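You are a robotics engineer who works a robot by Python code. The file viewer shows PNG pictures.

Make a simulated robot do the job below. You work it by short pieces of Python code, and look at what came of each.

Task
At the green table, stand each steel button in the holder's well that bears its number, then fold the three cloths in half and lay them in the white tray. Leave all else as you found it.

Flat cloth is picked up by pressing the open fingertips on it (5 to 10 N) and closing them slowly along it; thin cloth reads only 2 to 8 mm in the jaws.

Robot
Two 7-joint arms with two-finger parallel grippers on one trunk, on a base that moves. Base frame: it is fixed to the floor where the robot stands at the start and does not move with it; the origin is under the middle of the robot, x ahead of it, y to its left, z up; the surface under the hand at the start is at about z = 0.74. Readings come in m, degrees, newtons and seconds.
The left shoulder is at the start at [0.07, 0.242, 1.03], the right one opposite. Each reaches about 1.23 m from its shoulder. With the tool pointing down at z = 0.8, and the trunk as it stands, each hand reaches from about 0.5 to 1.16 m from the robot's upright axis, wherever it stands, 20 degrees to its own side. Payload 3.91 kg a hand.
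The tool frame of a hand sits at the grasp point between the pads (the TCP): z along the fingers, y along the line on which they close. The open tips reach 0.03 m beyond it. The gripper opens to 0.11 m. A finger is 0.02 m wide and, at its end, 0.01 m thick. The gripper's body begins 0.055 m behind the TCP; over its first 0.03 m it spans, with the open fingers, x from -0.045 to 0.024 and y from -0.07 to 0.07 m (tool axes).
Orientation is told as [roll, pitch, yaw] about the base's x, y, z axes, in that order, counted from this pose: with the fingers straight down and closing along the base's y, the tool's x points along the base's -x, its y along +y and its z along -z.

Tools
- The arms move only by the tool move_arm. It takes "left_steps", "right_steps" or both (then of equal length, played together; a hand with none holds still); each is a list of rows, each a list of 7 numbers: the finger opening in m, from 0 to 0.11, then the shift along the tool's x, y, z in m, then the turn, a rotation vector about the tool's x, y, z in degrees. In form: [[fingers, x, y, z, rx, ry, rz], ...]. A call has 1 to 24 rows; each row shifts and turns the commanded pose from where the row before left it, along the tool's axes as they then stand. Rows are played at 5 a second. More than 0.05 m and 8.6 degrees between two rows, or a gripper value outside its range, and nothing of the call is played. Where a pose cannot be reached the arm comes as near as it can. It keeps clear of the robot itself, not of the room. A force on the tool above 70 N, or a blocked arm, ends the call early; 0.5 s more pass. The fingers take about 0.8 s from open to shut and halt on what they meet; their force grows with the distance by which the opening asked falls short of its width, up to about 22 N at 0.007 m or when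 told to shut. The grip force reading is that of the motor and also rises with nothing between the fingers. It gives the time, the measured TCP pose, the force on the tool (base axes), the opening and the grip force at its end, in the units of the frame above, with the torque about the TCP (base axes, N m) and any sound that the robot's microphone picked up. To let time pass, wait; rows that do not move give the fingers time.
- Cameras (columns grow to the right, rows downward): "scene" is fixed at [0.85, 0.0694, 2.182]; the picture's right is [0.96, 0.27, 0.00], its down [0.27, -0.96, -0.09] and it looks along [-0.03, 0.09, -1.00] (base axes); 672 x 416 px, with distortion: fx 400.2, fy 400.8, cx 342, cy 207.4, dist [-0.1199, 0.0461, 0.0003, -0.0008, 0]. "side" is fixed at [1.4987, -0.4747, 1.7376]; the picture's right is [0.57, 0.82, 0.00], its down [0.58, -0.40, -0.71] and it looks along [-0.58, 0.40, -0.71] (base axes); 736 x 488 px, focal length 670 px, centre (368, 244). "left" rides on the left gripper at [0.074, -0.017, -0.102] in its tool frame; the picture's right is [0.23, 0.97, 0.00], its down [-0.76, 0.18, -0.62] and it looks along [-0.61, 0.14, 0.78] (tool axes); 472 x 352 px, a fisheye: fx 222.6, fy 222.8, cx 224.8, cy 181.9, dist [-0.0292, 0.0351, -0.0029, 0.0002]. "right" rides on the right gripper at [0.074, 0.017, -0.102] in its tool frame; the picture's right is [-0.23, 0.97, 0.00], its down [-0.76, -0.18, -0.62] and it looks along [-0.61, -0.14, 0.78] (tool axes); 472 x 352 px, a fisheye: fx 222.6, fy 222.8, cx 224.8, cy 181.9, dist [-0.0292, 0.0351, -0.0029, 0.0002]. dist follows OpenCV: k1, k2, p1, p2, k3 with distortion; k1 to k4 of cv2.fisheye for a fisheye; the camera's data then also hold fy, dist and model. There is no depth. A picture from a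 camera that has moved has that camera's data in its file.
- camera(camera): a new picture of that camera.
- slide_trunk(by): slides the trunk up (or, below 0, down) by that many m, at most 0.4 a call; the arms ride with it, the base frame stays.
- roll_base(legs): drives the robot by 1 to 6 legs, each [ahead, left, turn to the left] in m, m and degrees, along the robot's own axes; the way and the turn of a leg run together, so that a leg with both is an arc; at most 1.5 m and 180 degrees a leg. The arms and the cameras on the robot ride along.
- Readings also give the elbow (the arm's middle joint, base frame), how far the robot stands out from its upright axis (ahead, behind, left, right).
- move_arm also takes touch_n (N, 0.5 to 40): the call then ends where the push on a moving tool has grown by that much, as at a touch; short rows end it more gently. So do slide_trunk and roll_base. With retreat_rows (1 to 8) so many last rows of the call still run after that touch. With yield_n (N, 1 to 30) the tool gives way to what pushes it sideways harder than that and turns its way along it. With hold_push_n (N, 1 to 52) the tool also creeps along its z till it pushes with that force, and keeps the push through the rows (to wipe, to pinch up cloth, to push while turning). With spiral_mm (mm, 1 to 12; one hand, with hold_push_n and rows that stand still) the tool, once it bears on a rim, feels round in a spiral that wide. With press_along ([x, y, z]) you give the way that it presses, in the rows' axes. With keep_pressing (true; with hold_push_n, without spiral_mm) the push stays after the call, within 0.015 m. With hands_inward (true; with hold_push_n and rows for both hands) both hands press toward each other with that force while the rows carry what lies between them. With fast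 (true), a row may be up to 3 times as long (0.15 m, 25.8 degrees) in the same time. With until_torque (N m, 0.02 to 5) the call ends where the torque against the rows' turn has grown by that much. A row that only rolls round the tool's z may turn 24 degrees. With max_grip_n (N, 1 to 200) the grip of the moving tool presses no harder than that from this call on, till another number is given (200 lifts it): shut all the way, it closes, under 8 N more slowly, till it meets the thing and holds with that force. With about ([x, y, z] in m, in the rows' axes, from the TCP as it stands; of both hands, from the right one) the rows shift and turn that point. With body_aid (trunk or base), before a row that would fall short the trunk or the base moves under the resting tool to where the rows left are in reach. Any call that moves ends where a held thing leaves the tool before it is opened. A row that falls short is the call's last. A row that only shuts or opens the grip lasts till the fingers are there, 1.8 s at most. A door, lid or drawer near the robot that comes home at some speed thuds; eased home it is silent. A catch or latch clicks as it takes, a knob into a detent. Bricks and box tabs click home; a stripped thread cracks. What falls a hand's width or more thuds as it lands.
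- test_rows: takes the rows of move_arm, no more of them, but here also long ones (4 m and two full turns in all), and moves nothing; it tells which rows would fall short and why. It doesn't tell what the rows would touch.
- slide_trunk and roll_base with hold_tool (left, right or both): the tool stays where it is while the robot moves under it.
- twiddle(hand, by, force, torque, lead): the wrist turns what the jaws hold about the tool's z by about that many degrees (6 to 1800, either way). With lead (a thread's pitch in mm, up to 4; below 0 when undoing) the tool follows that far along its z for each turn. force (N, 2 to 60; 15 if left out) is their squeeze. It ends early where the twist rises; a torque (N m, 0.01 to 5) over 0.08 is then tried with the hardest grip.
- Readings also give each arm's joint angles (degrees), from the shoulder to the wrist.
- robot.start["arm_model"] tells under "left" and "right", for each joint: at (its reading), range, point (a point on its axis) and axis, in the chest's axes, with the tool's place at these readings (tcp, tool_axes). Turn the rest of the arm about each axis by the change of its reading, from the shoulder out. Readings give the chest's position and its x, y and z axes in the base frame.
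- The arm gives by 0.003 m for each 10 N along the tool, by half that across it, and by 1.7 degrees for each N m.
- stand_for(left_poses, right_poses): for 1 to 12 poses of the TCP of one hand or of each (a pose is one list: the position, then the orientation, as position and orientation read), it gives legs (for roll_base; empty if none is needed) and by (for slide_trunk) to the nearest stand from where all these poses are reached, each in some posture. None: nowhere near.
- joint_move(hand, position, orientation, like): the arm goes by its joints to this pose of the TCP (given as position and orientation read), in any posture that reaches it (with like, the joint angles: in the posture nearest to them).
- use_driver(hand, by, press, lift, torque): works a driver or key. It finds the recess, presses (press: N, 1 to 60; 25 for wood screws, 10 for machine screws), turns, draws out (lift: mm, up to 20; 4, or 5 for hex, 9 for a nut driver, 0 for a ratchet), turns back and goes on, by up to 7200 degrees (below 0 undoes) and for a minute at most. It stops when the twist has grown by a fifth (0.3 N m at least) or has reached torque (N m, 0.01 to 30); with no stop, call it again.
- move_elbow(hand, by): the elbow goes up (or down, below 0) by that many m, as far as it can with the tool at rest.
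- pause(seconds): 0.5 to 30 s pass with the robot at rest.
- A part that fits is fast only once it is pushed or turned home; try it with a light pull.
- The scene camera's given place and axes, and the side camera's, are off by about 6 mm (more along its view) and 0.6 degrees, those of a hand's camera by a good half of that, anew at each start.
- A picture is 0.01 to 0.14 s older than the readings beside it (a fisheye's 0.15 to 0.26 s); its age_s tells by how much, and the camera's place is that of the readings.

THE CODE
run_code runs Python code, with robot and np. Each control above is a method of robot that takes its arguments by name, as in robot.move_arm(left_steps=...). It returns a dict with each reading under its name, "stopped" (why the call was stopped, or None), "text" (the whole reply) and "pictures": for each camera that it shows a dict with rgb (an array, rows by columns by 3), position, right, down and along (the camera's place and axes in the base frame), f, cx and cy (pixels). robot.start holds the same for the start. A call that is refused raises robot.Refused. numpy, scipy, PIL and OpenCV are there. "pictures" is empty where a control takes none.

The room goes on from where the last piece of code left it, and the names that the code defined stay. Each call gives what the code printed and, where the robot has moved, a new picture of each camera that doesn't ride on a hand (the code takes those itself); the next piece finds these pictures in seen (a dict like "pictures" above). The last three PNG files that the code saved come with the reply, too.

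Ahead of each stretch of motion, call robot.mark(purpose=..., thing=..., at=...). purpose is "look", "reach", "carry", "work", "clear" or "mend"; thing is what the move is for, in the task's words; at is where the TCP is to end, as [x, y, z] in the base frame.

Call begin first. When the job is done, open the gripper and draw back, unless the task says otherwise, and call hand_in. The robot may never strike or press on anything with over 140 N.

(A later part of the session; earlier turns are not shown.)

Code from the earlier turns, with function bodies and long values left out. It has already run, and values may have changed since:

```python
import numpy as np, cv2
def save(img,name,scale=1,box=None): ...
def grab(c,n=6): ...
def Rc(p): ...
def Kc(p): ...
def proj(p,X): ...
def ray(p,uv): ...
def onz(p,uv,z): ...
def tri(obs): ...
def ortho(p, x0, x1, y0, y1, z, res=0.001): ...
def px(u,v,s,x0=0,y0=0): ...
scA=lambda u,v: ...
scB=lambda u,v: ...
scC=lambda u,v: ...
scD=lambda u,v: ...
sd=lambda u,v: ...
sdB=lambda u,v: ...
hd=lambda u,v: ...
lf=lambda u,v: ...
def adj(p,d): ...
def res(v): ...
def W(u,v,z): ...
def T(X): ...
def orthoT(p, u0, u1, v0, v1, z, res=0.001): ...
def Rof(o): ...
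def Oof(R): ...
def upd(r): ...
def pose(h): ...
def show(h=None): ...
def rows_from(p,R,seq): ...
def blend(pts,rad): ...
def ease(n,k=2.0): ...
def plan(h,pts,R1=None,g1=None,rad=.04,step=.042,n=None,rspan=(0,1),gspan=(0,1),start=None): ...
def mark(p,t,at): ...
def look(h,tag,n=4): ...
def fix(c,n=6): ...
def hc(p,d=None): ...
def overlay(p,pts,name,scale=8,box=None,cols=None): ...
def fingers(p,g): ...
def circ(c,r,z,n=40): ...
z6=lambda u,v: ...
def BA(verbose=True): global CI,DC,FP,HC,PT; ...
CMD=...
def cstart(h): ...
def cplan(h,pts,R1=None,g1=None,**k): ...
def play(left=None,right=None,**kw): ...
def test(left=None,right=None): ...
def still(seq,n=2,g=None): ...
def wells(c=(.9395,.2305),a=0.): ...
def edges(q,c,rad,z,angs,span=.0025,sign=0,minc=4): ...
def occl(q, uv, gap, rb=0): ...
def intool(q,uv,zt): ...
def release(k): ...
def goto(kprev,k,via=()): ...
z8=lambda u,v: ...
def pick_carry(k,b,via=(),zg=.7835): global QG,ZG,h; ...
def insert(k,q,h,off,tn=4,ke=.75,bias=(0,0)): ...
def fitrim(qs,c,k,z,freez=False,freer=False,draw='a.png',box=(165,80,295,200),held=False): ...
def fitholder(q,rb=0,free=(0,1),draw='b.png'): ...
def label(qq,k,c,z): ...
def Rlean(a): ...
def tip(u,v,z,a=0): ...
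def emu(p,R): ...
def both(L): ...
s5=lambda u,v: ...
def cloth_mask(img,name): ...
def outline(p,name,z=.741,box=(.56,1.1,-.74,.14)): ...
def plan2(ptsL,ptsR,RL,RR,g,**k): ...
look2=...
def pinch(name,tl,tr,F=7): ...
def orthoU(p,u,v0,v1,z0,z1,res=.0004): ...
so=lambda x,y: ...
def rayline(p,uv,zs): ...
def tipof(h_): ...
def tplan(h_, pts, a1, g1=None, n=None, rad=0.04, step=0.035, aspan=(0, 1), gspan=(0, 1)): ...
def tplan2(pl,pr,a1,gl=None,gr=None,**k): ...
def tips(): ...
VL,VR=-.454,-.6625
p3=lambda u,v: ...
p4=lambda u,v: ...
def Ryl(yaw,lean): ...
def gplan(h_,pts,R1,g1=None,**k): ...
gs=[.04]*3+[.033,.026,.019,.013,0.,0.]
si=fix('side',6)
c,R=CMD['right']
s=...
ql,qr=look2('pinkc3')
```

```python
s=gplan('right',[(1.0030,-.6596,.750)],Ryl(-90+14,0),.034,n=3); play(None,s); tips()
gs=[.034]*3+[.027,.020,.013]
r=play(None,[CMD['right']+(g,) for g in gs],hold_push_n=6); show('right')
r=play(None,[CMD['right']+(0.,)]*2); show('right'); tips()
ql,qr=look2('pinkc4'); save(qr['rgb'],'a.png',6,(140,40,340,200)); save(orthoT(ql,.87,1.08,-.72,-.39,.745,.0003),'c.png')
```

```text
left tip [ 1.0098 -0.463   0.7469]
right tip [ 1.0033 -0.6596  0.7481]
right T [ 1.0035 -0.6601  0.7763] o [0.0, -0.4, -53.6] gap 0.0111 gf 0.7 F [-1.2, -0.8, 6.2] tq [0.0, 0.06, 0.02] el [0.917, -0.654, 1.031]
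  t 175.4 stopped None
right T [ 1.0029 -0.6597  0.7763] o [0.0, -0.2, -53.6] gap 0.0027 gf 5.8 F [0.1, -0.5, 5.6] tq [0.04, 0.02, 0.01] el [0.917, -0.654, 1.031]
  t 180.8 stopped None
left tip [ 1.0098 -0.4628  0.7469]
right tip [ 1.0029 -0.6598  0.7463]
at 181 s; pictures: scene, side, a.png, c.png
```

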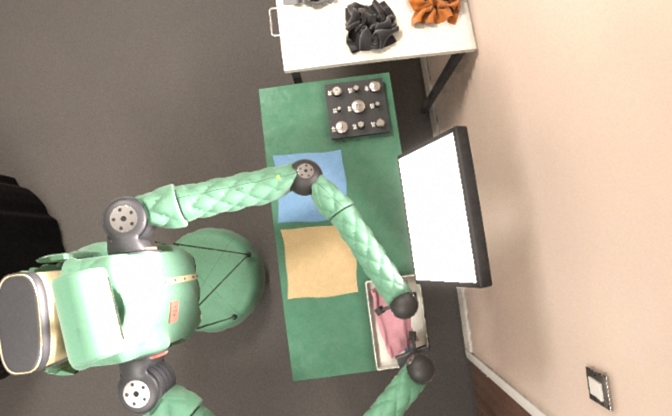

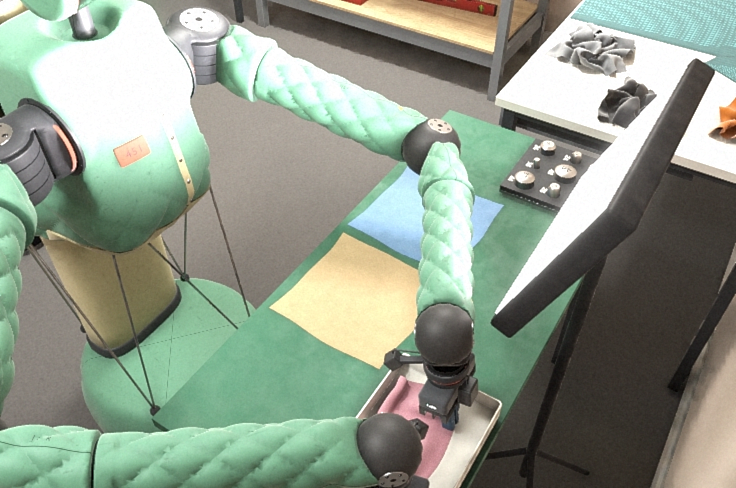

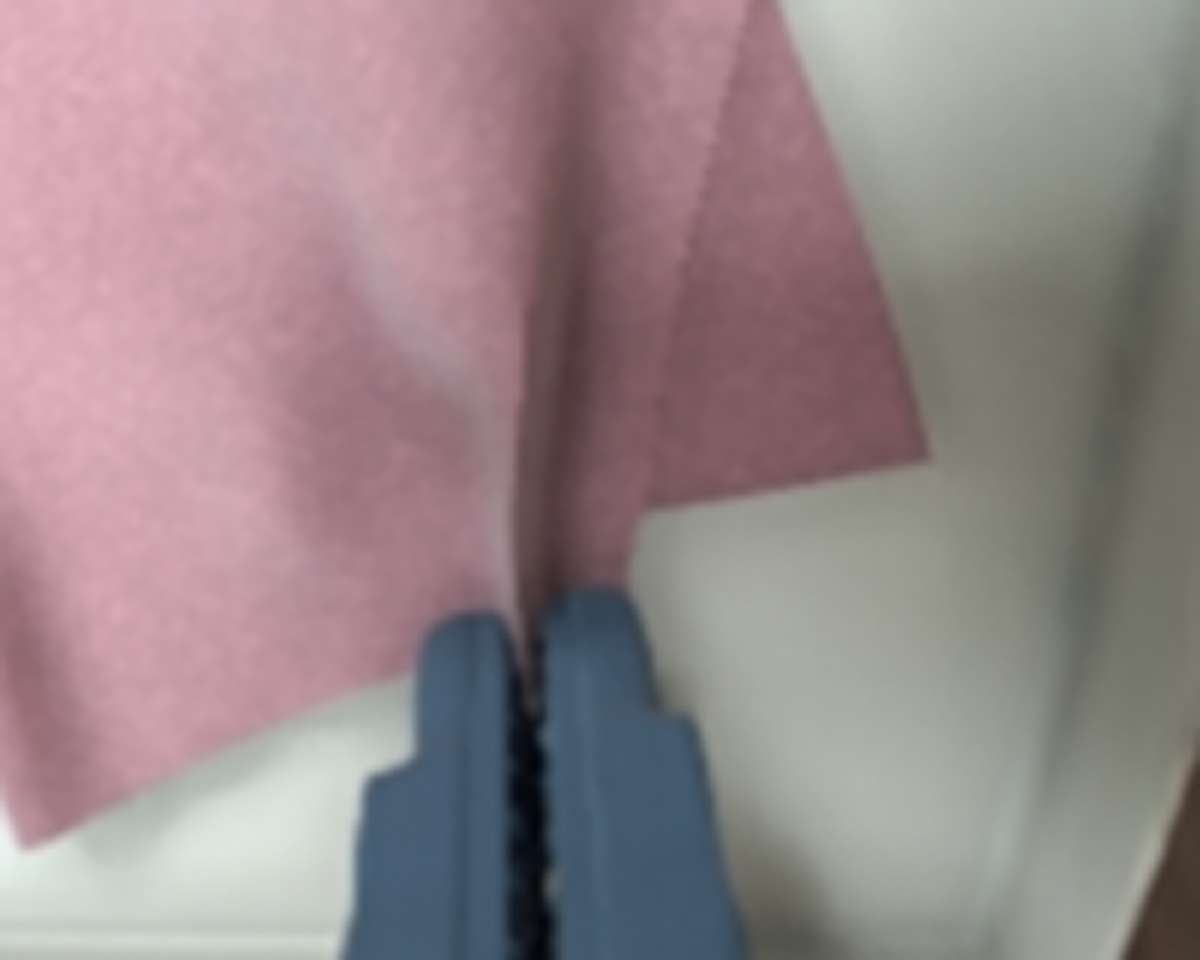

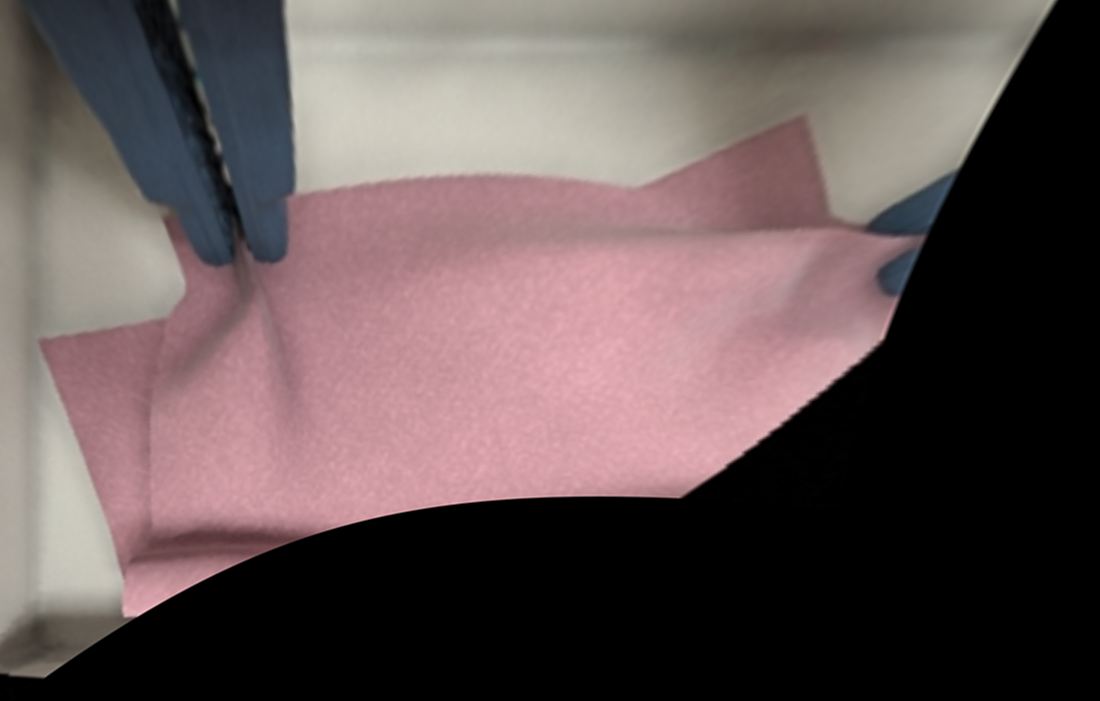

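```python
def gplan2(pl,pr,RL,RR,gl=None,gr=None,**k):
    n=k.pop('n',None) or max(len(gplan('left',pl,RL,gl,**k)),len(gplan('right',pr,RR,gr,**k)))
    return gplan('left',pl,RL,gl,n=n,**k),gplan('right',pr,RR,gr,n=n,**k)
mark('mend','pink cloth',W(.98,-.475,.88))
l,r_=gplan2([(1.006,-.464,.765),(.980,-.474,.85)],[(.997,-.660,.760),(.970,-.668,.826)],Ryl(0,12),Ryl(-81,5),step=.016,rad=.015)
print(len(l),test(l,r_)); play(still(l,2),still(r_,2)); show(); tips()
ql,qr=look2('pinkc5'); si=fix('side',3)
save(ql['rgb'],'a.png',3); save(qr['rgb'],'b.png',3); save(si['rgb'],'c.png',5,(290,300,530,488))
```

```text
9 every row is in reach
left T [ 0.9732 -0.4747  0.8761] o [0.2, -11.7, 22.9] gap 0.0024 gf 22.2 F [-0.3, 0.6, -0.6] tq [-0.07, -0.05, -0.02] el [0.676, 0.255, 0.975]
right T [ 0.9667 -0.6679  0.8522] o [4.9, -0.5, -58.2] gap 0.0026 gf 5.4 F [-0.2, -0.2, -0.5] tq [0.02, -0.04, 0.02] el [0.897, -0.701, 1.058]
  t 183.4 stopped None
left tip [ 0.9793 -0.4745  0.8467]
right tip [ 0.9692 -0.6677  0.8223]
at 183 s; pictures: scene, side, a.png, b.png, c.png
```

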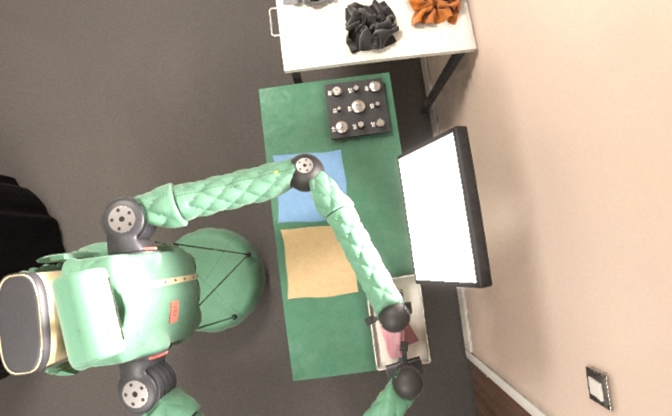

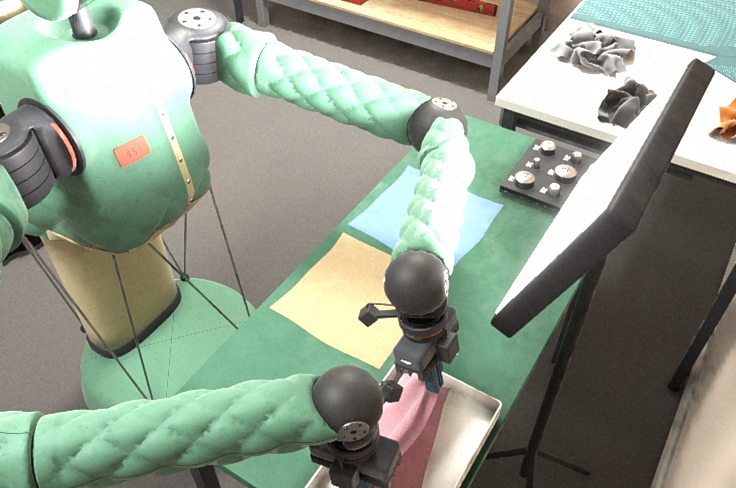

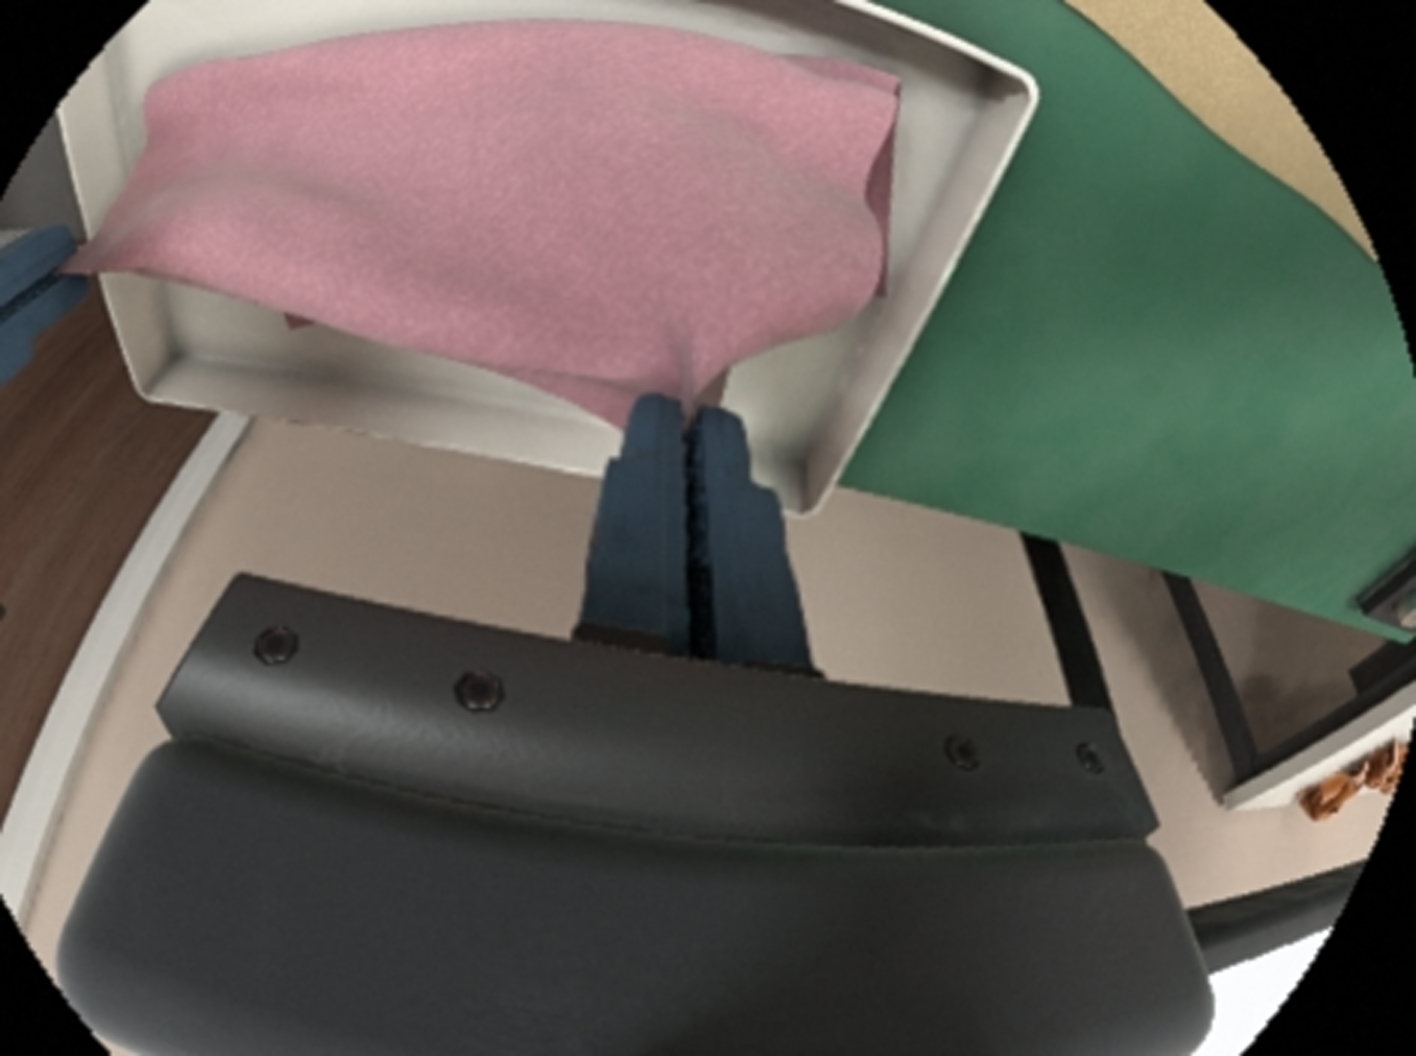

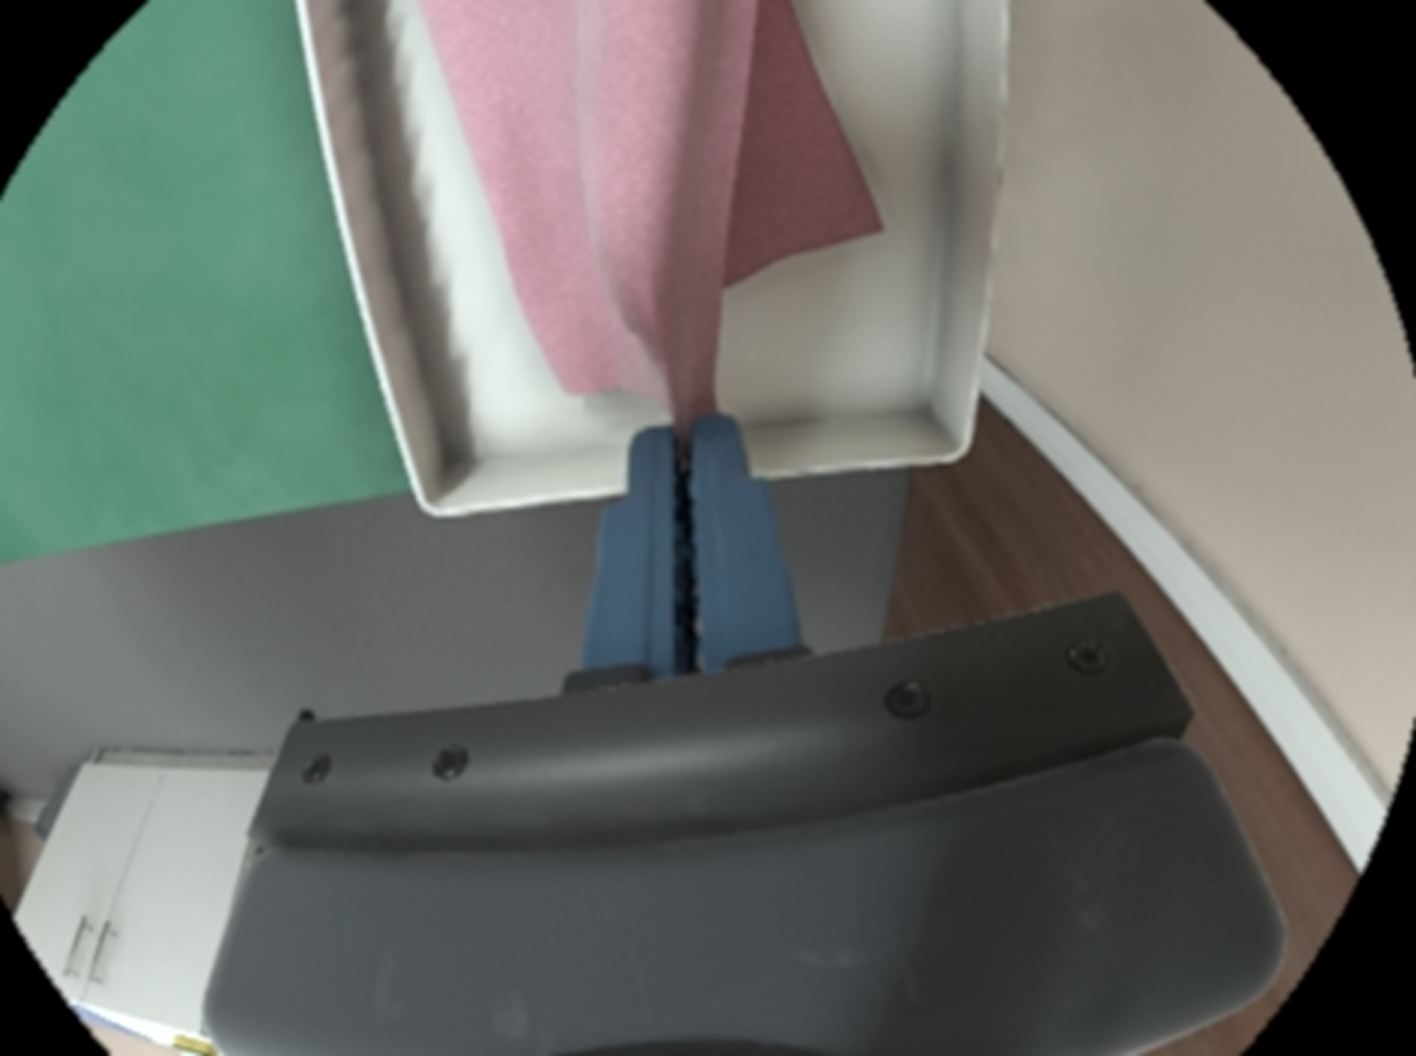

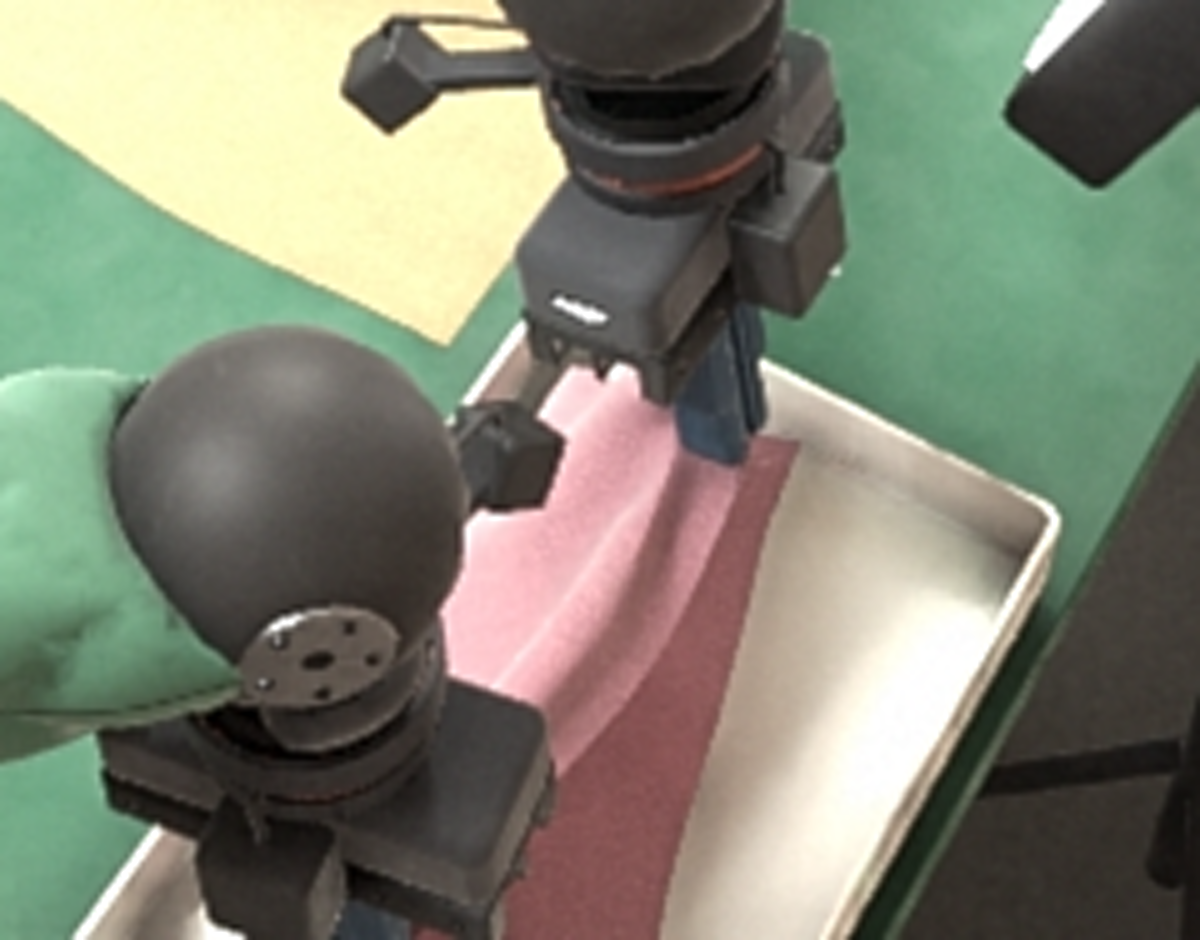

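```python
mark('mend','pink cloth',W(1.03,-.48,1.03))
l,r_=gplan2([(.995,-.480,.95),(1.045,-.480,1.005)],[(.985,-.674,.924),(1.036,-.674,.979)],Ryl(0,25),Ryl(-81,12),step=.022,rad=.04)
print(len(l),test(l,r_)); play(still(l,3),still(r_,3)); show(); tips()
upd(robot.pause(seconds=.8))
ql,qr=look2('pinkc6'); si=fix('side',3)
save(ql['rgb'],'a.png',3); save(orthoU(si,1.036,-.74,-.38,.74,1.04),'b.png'); save(qr['rgb'],'c.png',3)
```

```text
10 every row is in reach
left T [ 1.0319 -0.4807  1.0285] o [0.2, -24.9, 22.5] gap 0.0024 gf 22.0 F [-1.3, 0.1, -1.0] tq [0.02, -0.21, -0.04] el [0.689, 0.235, 1.066]
right T [ 1.0291 -0.674   1.0048] o [11.9, -2.0, -58.2] gap 0.0026 gf 5.5 F [-0.4, -0.1, -0.7] tq [0.01, -0.08, 0.01] el [0.904, -0.667, 1.119]
  t 186.9 stopped None
left tip [ 1.0446 -0.4806  1.0013]
right tip [ 1.0354 -0.6741  0.9755]
at 188 s; pictures: scene, side, a.png, b.png, c.png
```

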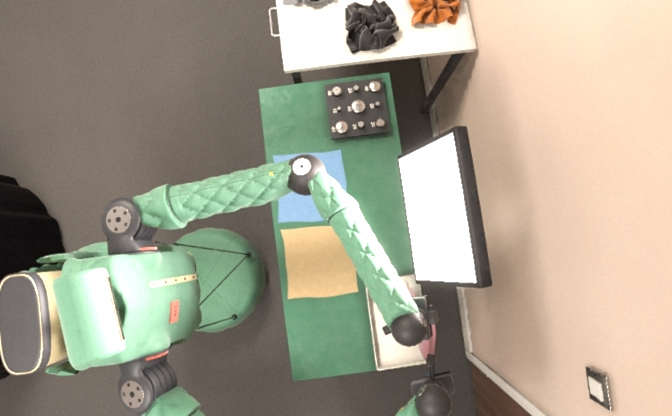

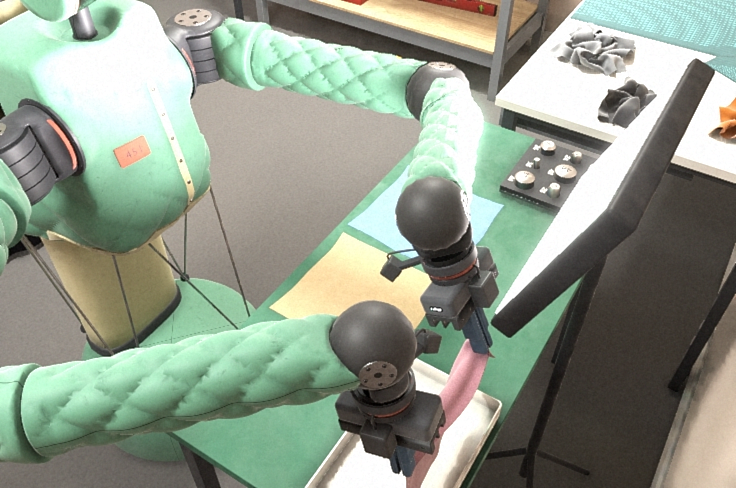

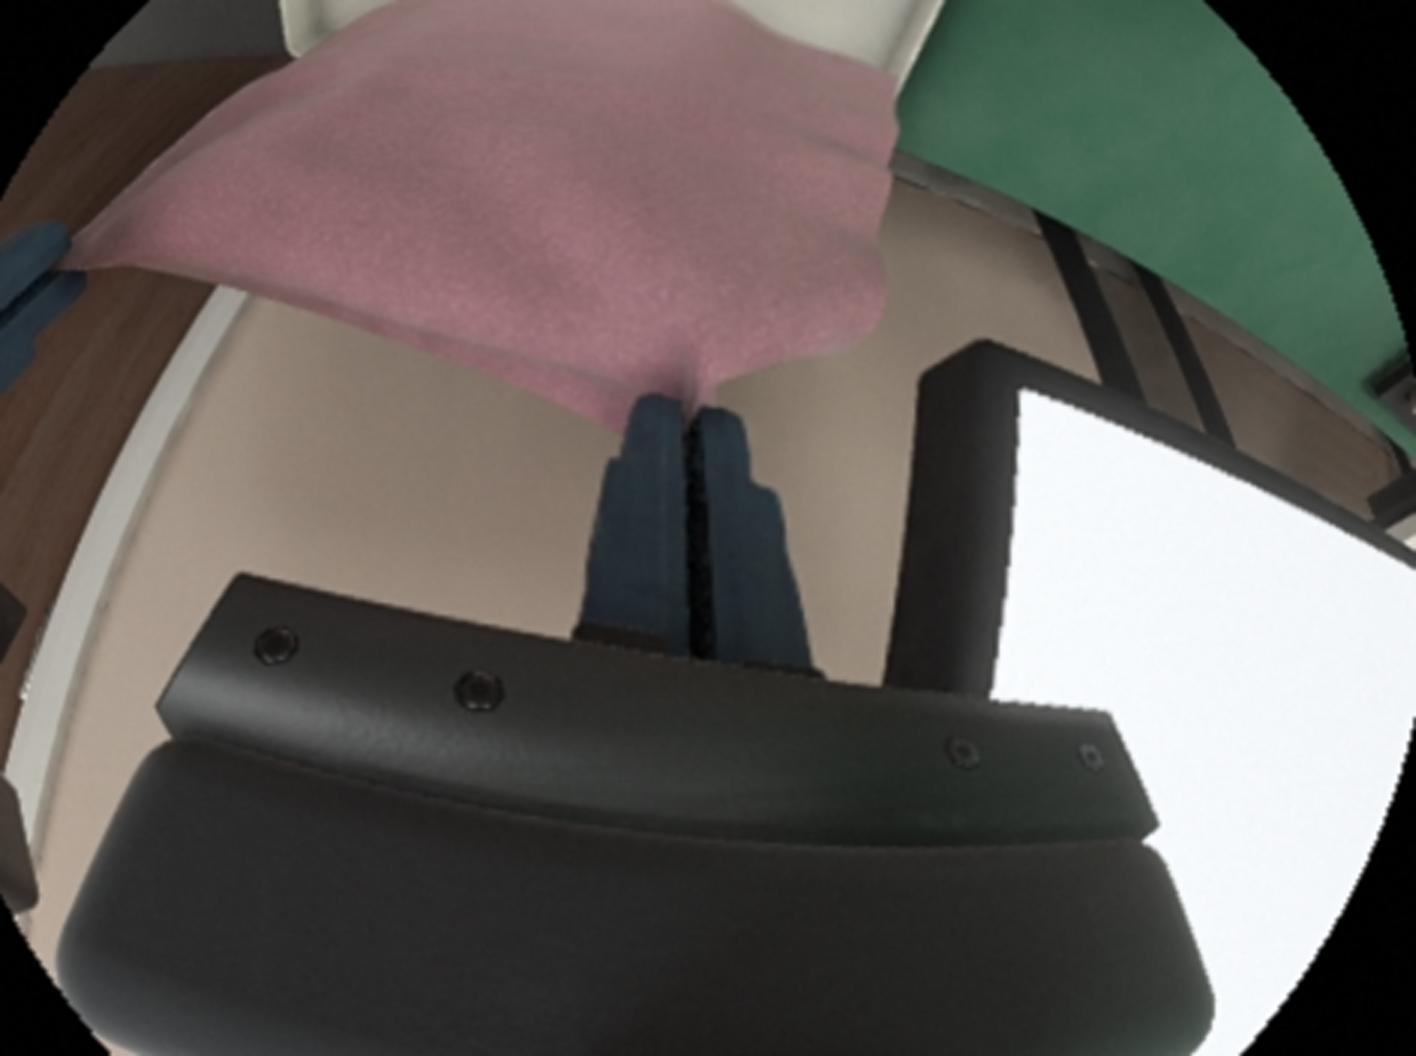

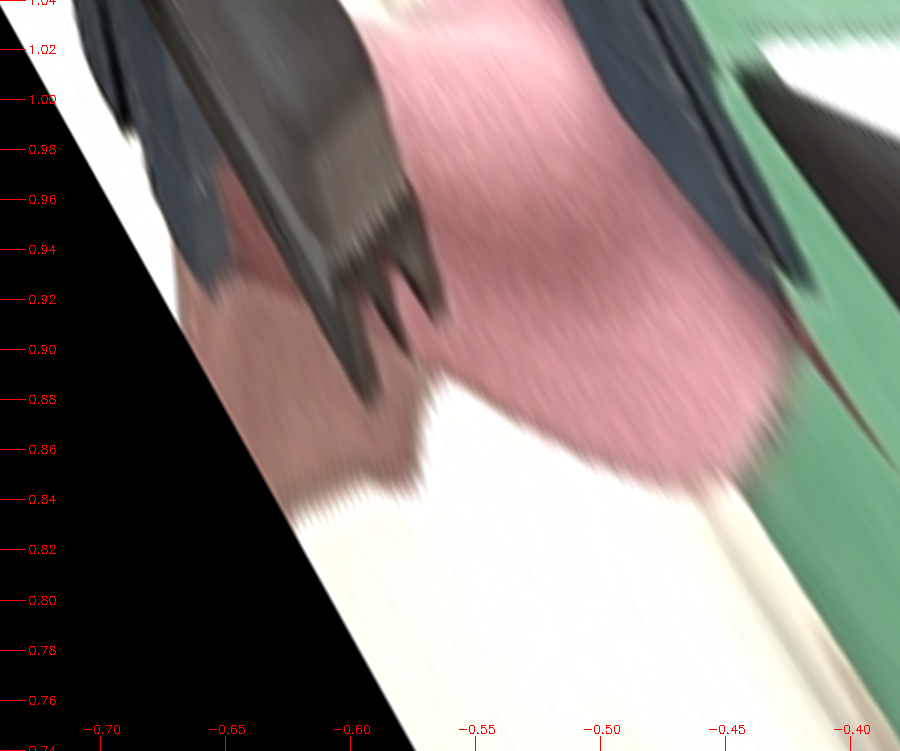

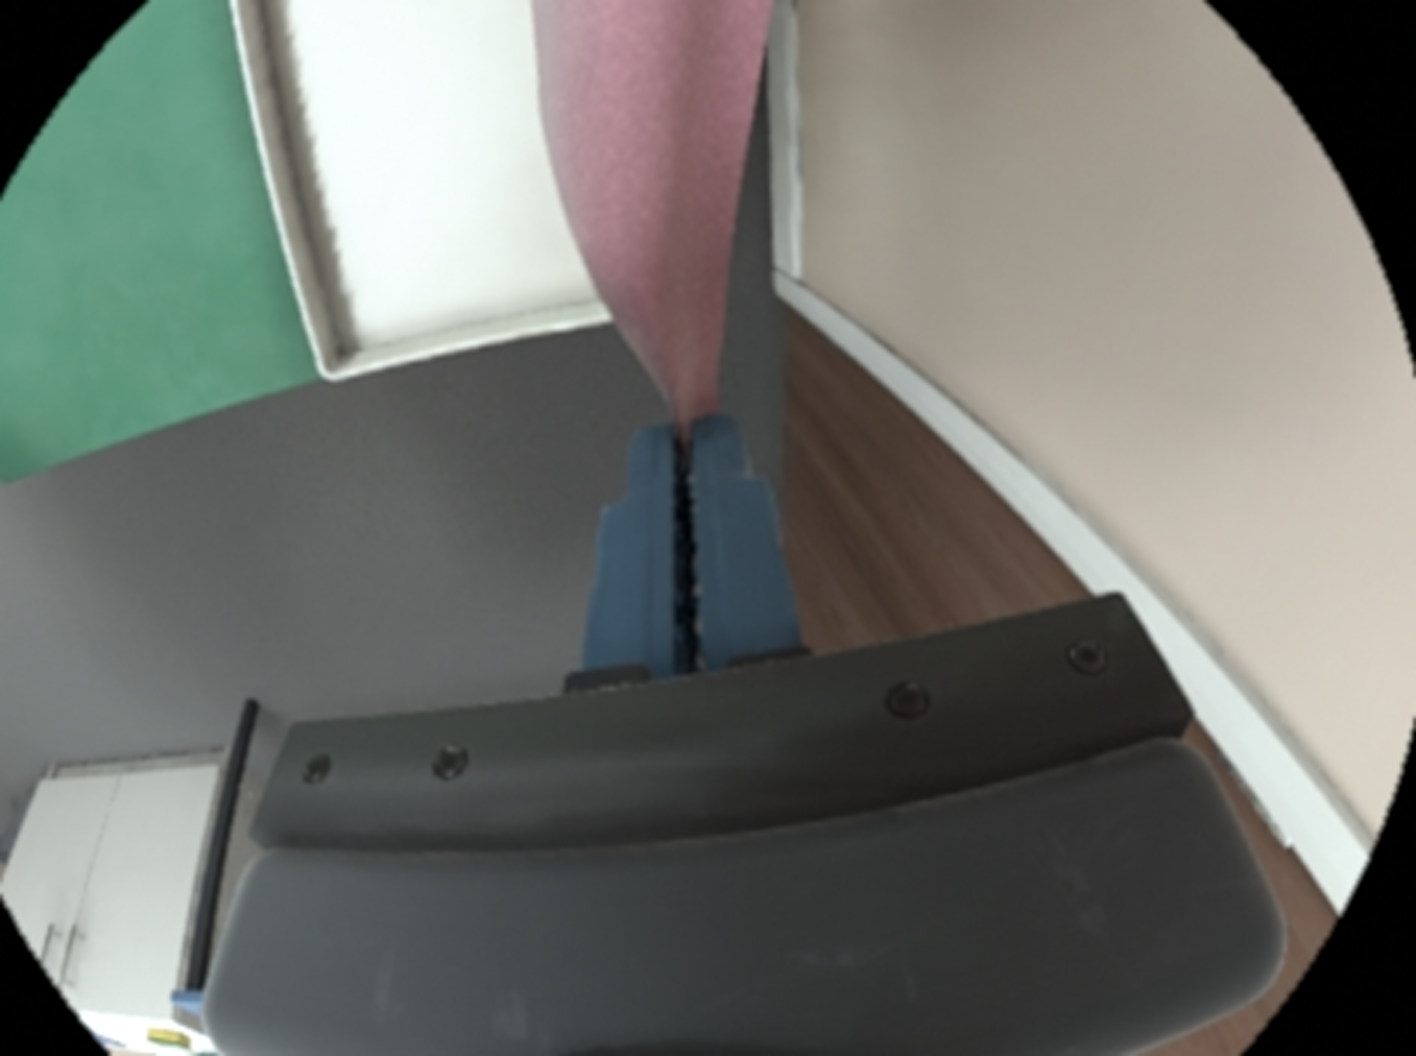

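```python
sc=fix('scene',6); si=fix('side',6)
pts=[np.array([W(u,v,.77) for v in np.arange(-.68,-.42,.005)]) for u in (1.0,1.02,1.04)]
overlay(si,pts,'a.png',6,(370,320,520,488)); overlay(sc,pts,'b.png',8,(360,270,470,400)); overlay(ql,pts,'c.png',3);
```

```text
at 188 s; pictures: a.png, b.png, c.png
```

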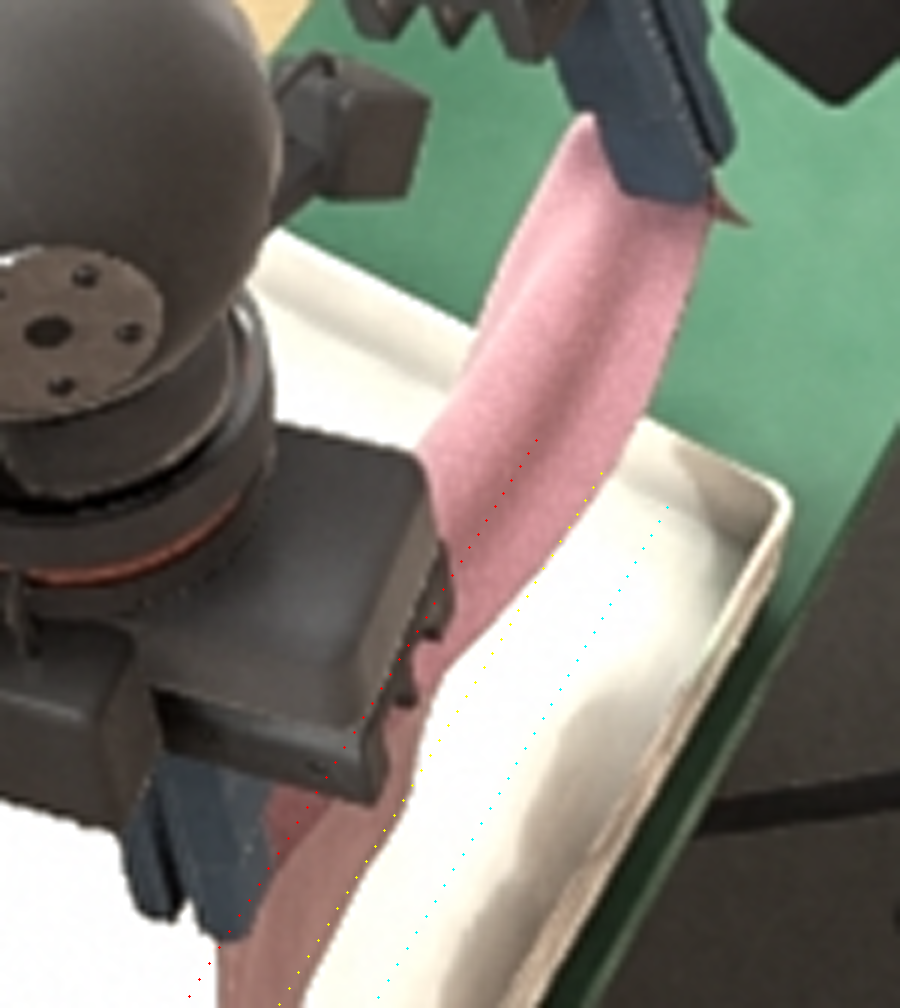

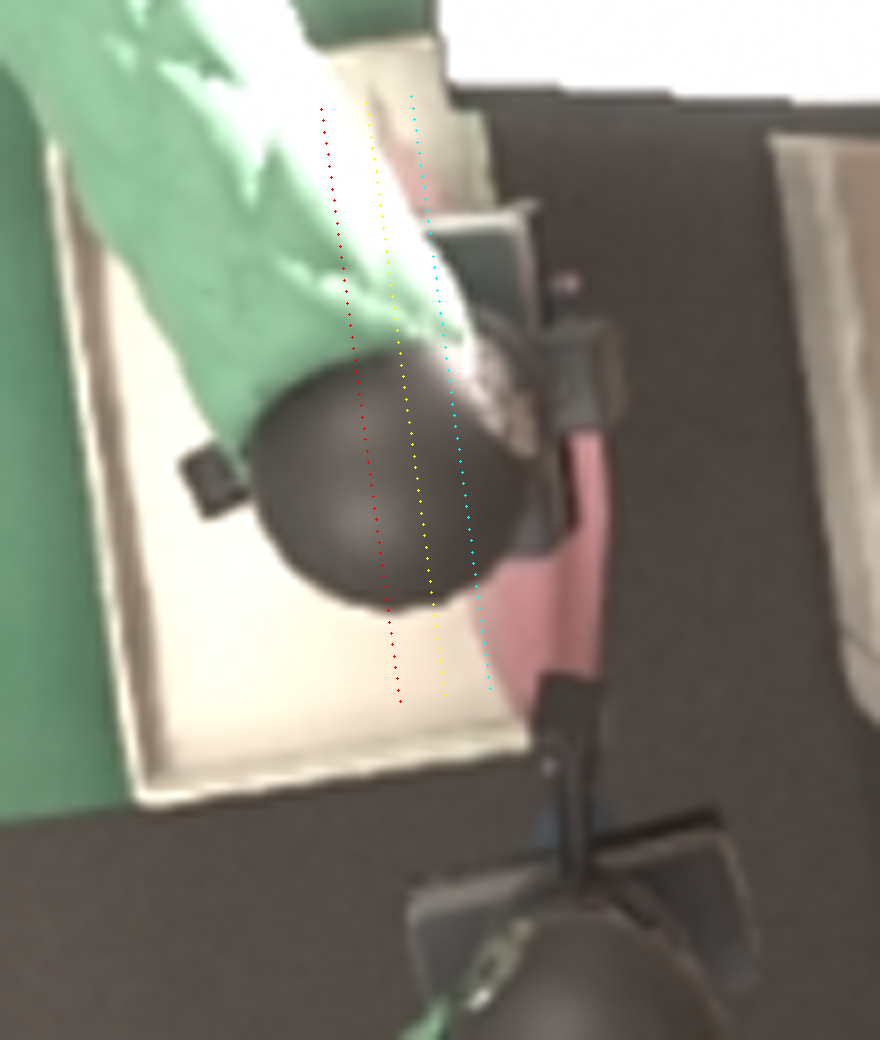

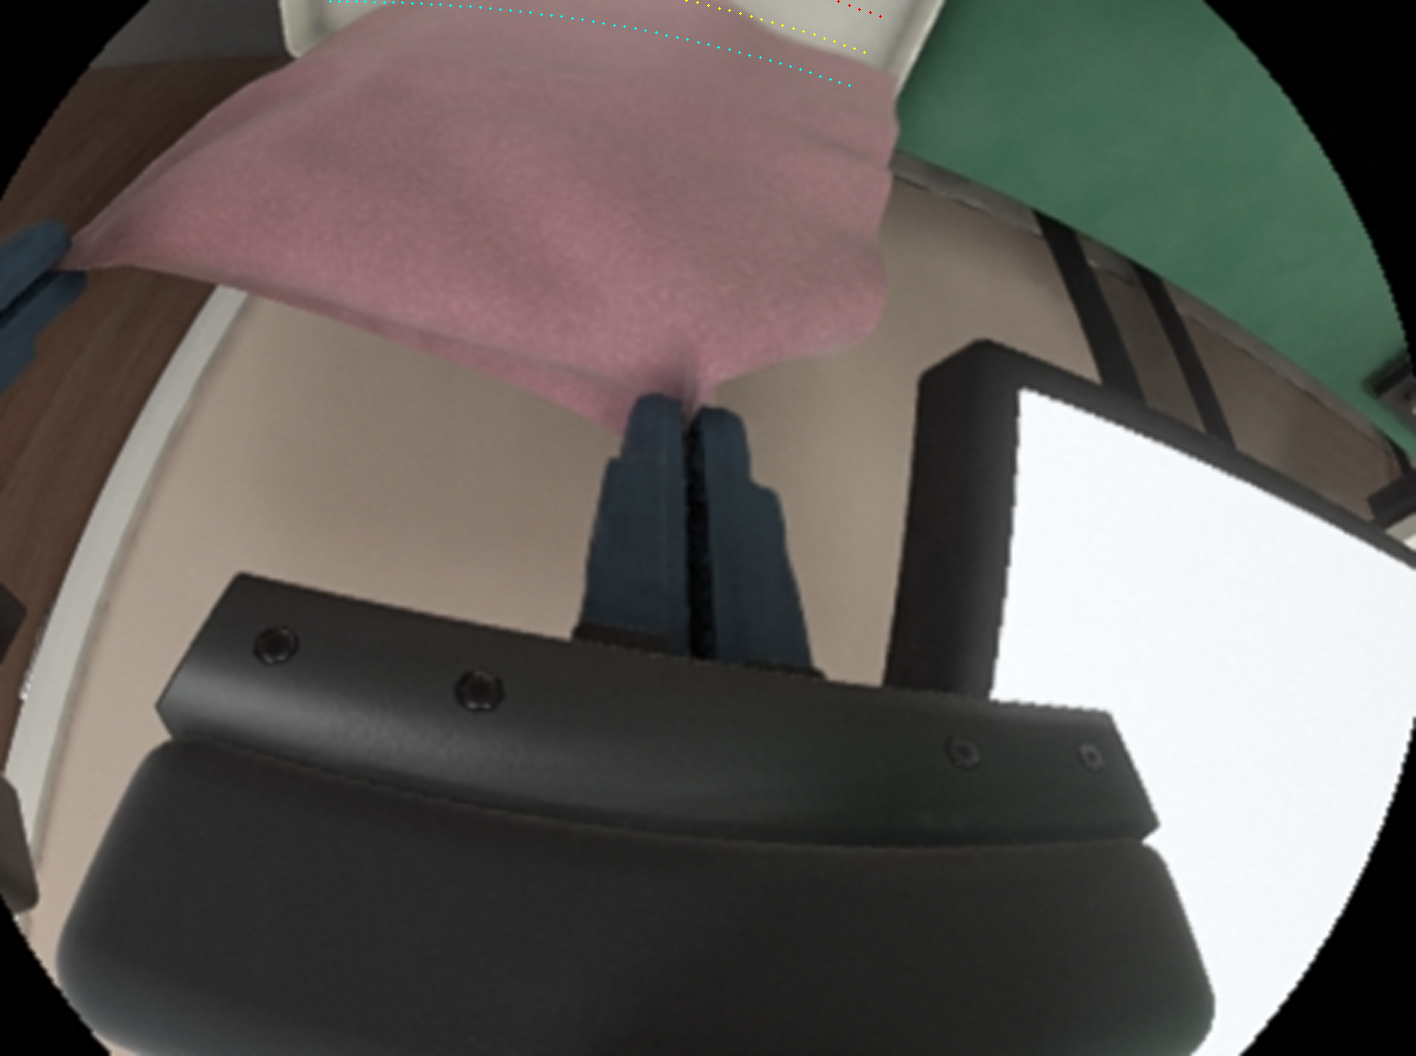

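```python
mark('work','pink cloth',W(.935,-.488,.89))
l,r_=gplan2([(1.066,-.488,.992),(1.054,-.488,.973),(.942,-.488,.863)],[(1.056,-.682,.976),(1.044,-.682,.957),(.930,-.682,.845)],Ryl(0,10),Ryl(-81,5),n=15,rad=.012,rspan=(.35,1))
print(len(l),test(l,r_)); play(still(l,3),still(r_,3)); show(); tips()
ql,qr=look2('pinkc7'); si=fix('side',4); sc=fix('scene',4)
save(ql['rgb'],'a.png',3); save(qr['rgb'],'b.png',3)
save(np.hstack([orthoT(x,.87,1.08,-.72,-.39,.745,.0005) for x in (si,sc)]),'c.png')
```

```text
15 every row is in reach
left T [ 0.9365 -0.4886  0.889 ] o [0.3, -9.8, 22.8] gap 0.0024 gf 22.4 F [-0.2, 0.3, -0.3] tq [-0.04, -0.03, 0.0] el [0.678, 0.251, 0.9759]
right T [ 0.9267 -0.682   0.8715] o [5.1, -0.9, -58.0] gap 0.0026 gf 5.2 F [-0.2, 0.1, -0.3] tq [-0.02, -0.04, 0.01] el [0.879, -0.735, 1.066]
  t 192.1 stopped None
left tip [ 0.9416 -0.4885  0.8594]
right tip [ 0.9294 -0.682   0.8416]
at 192 s; pictures: scene, side, a.png, b.png, c.png
```

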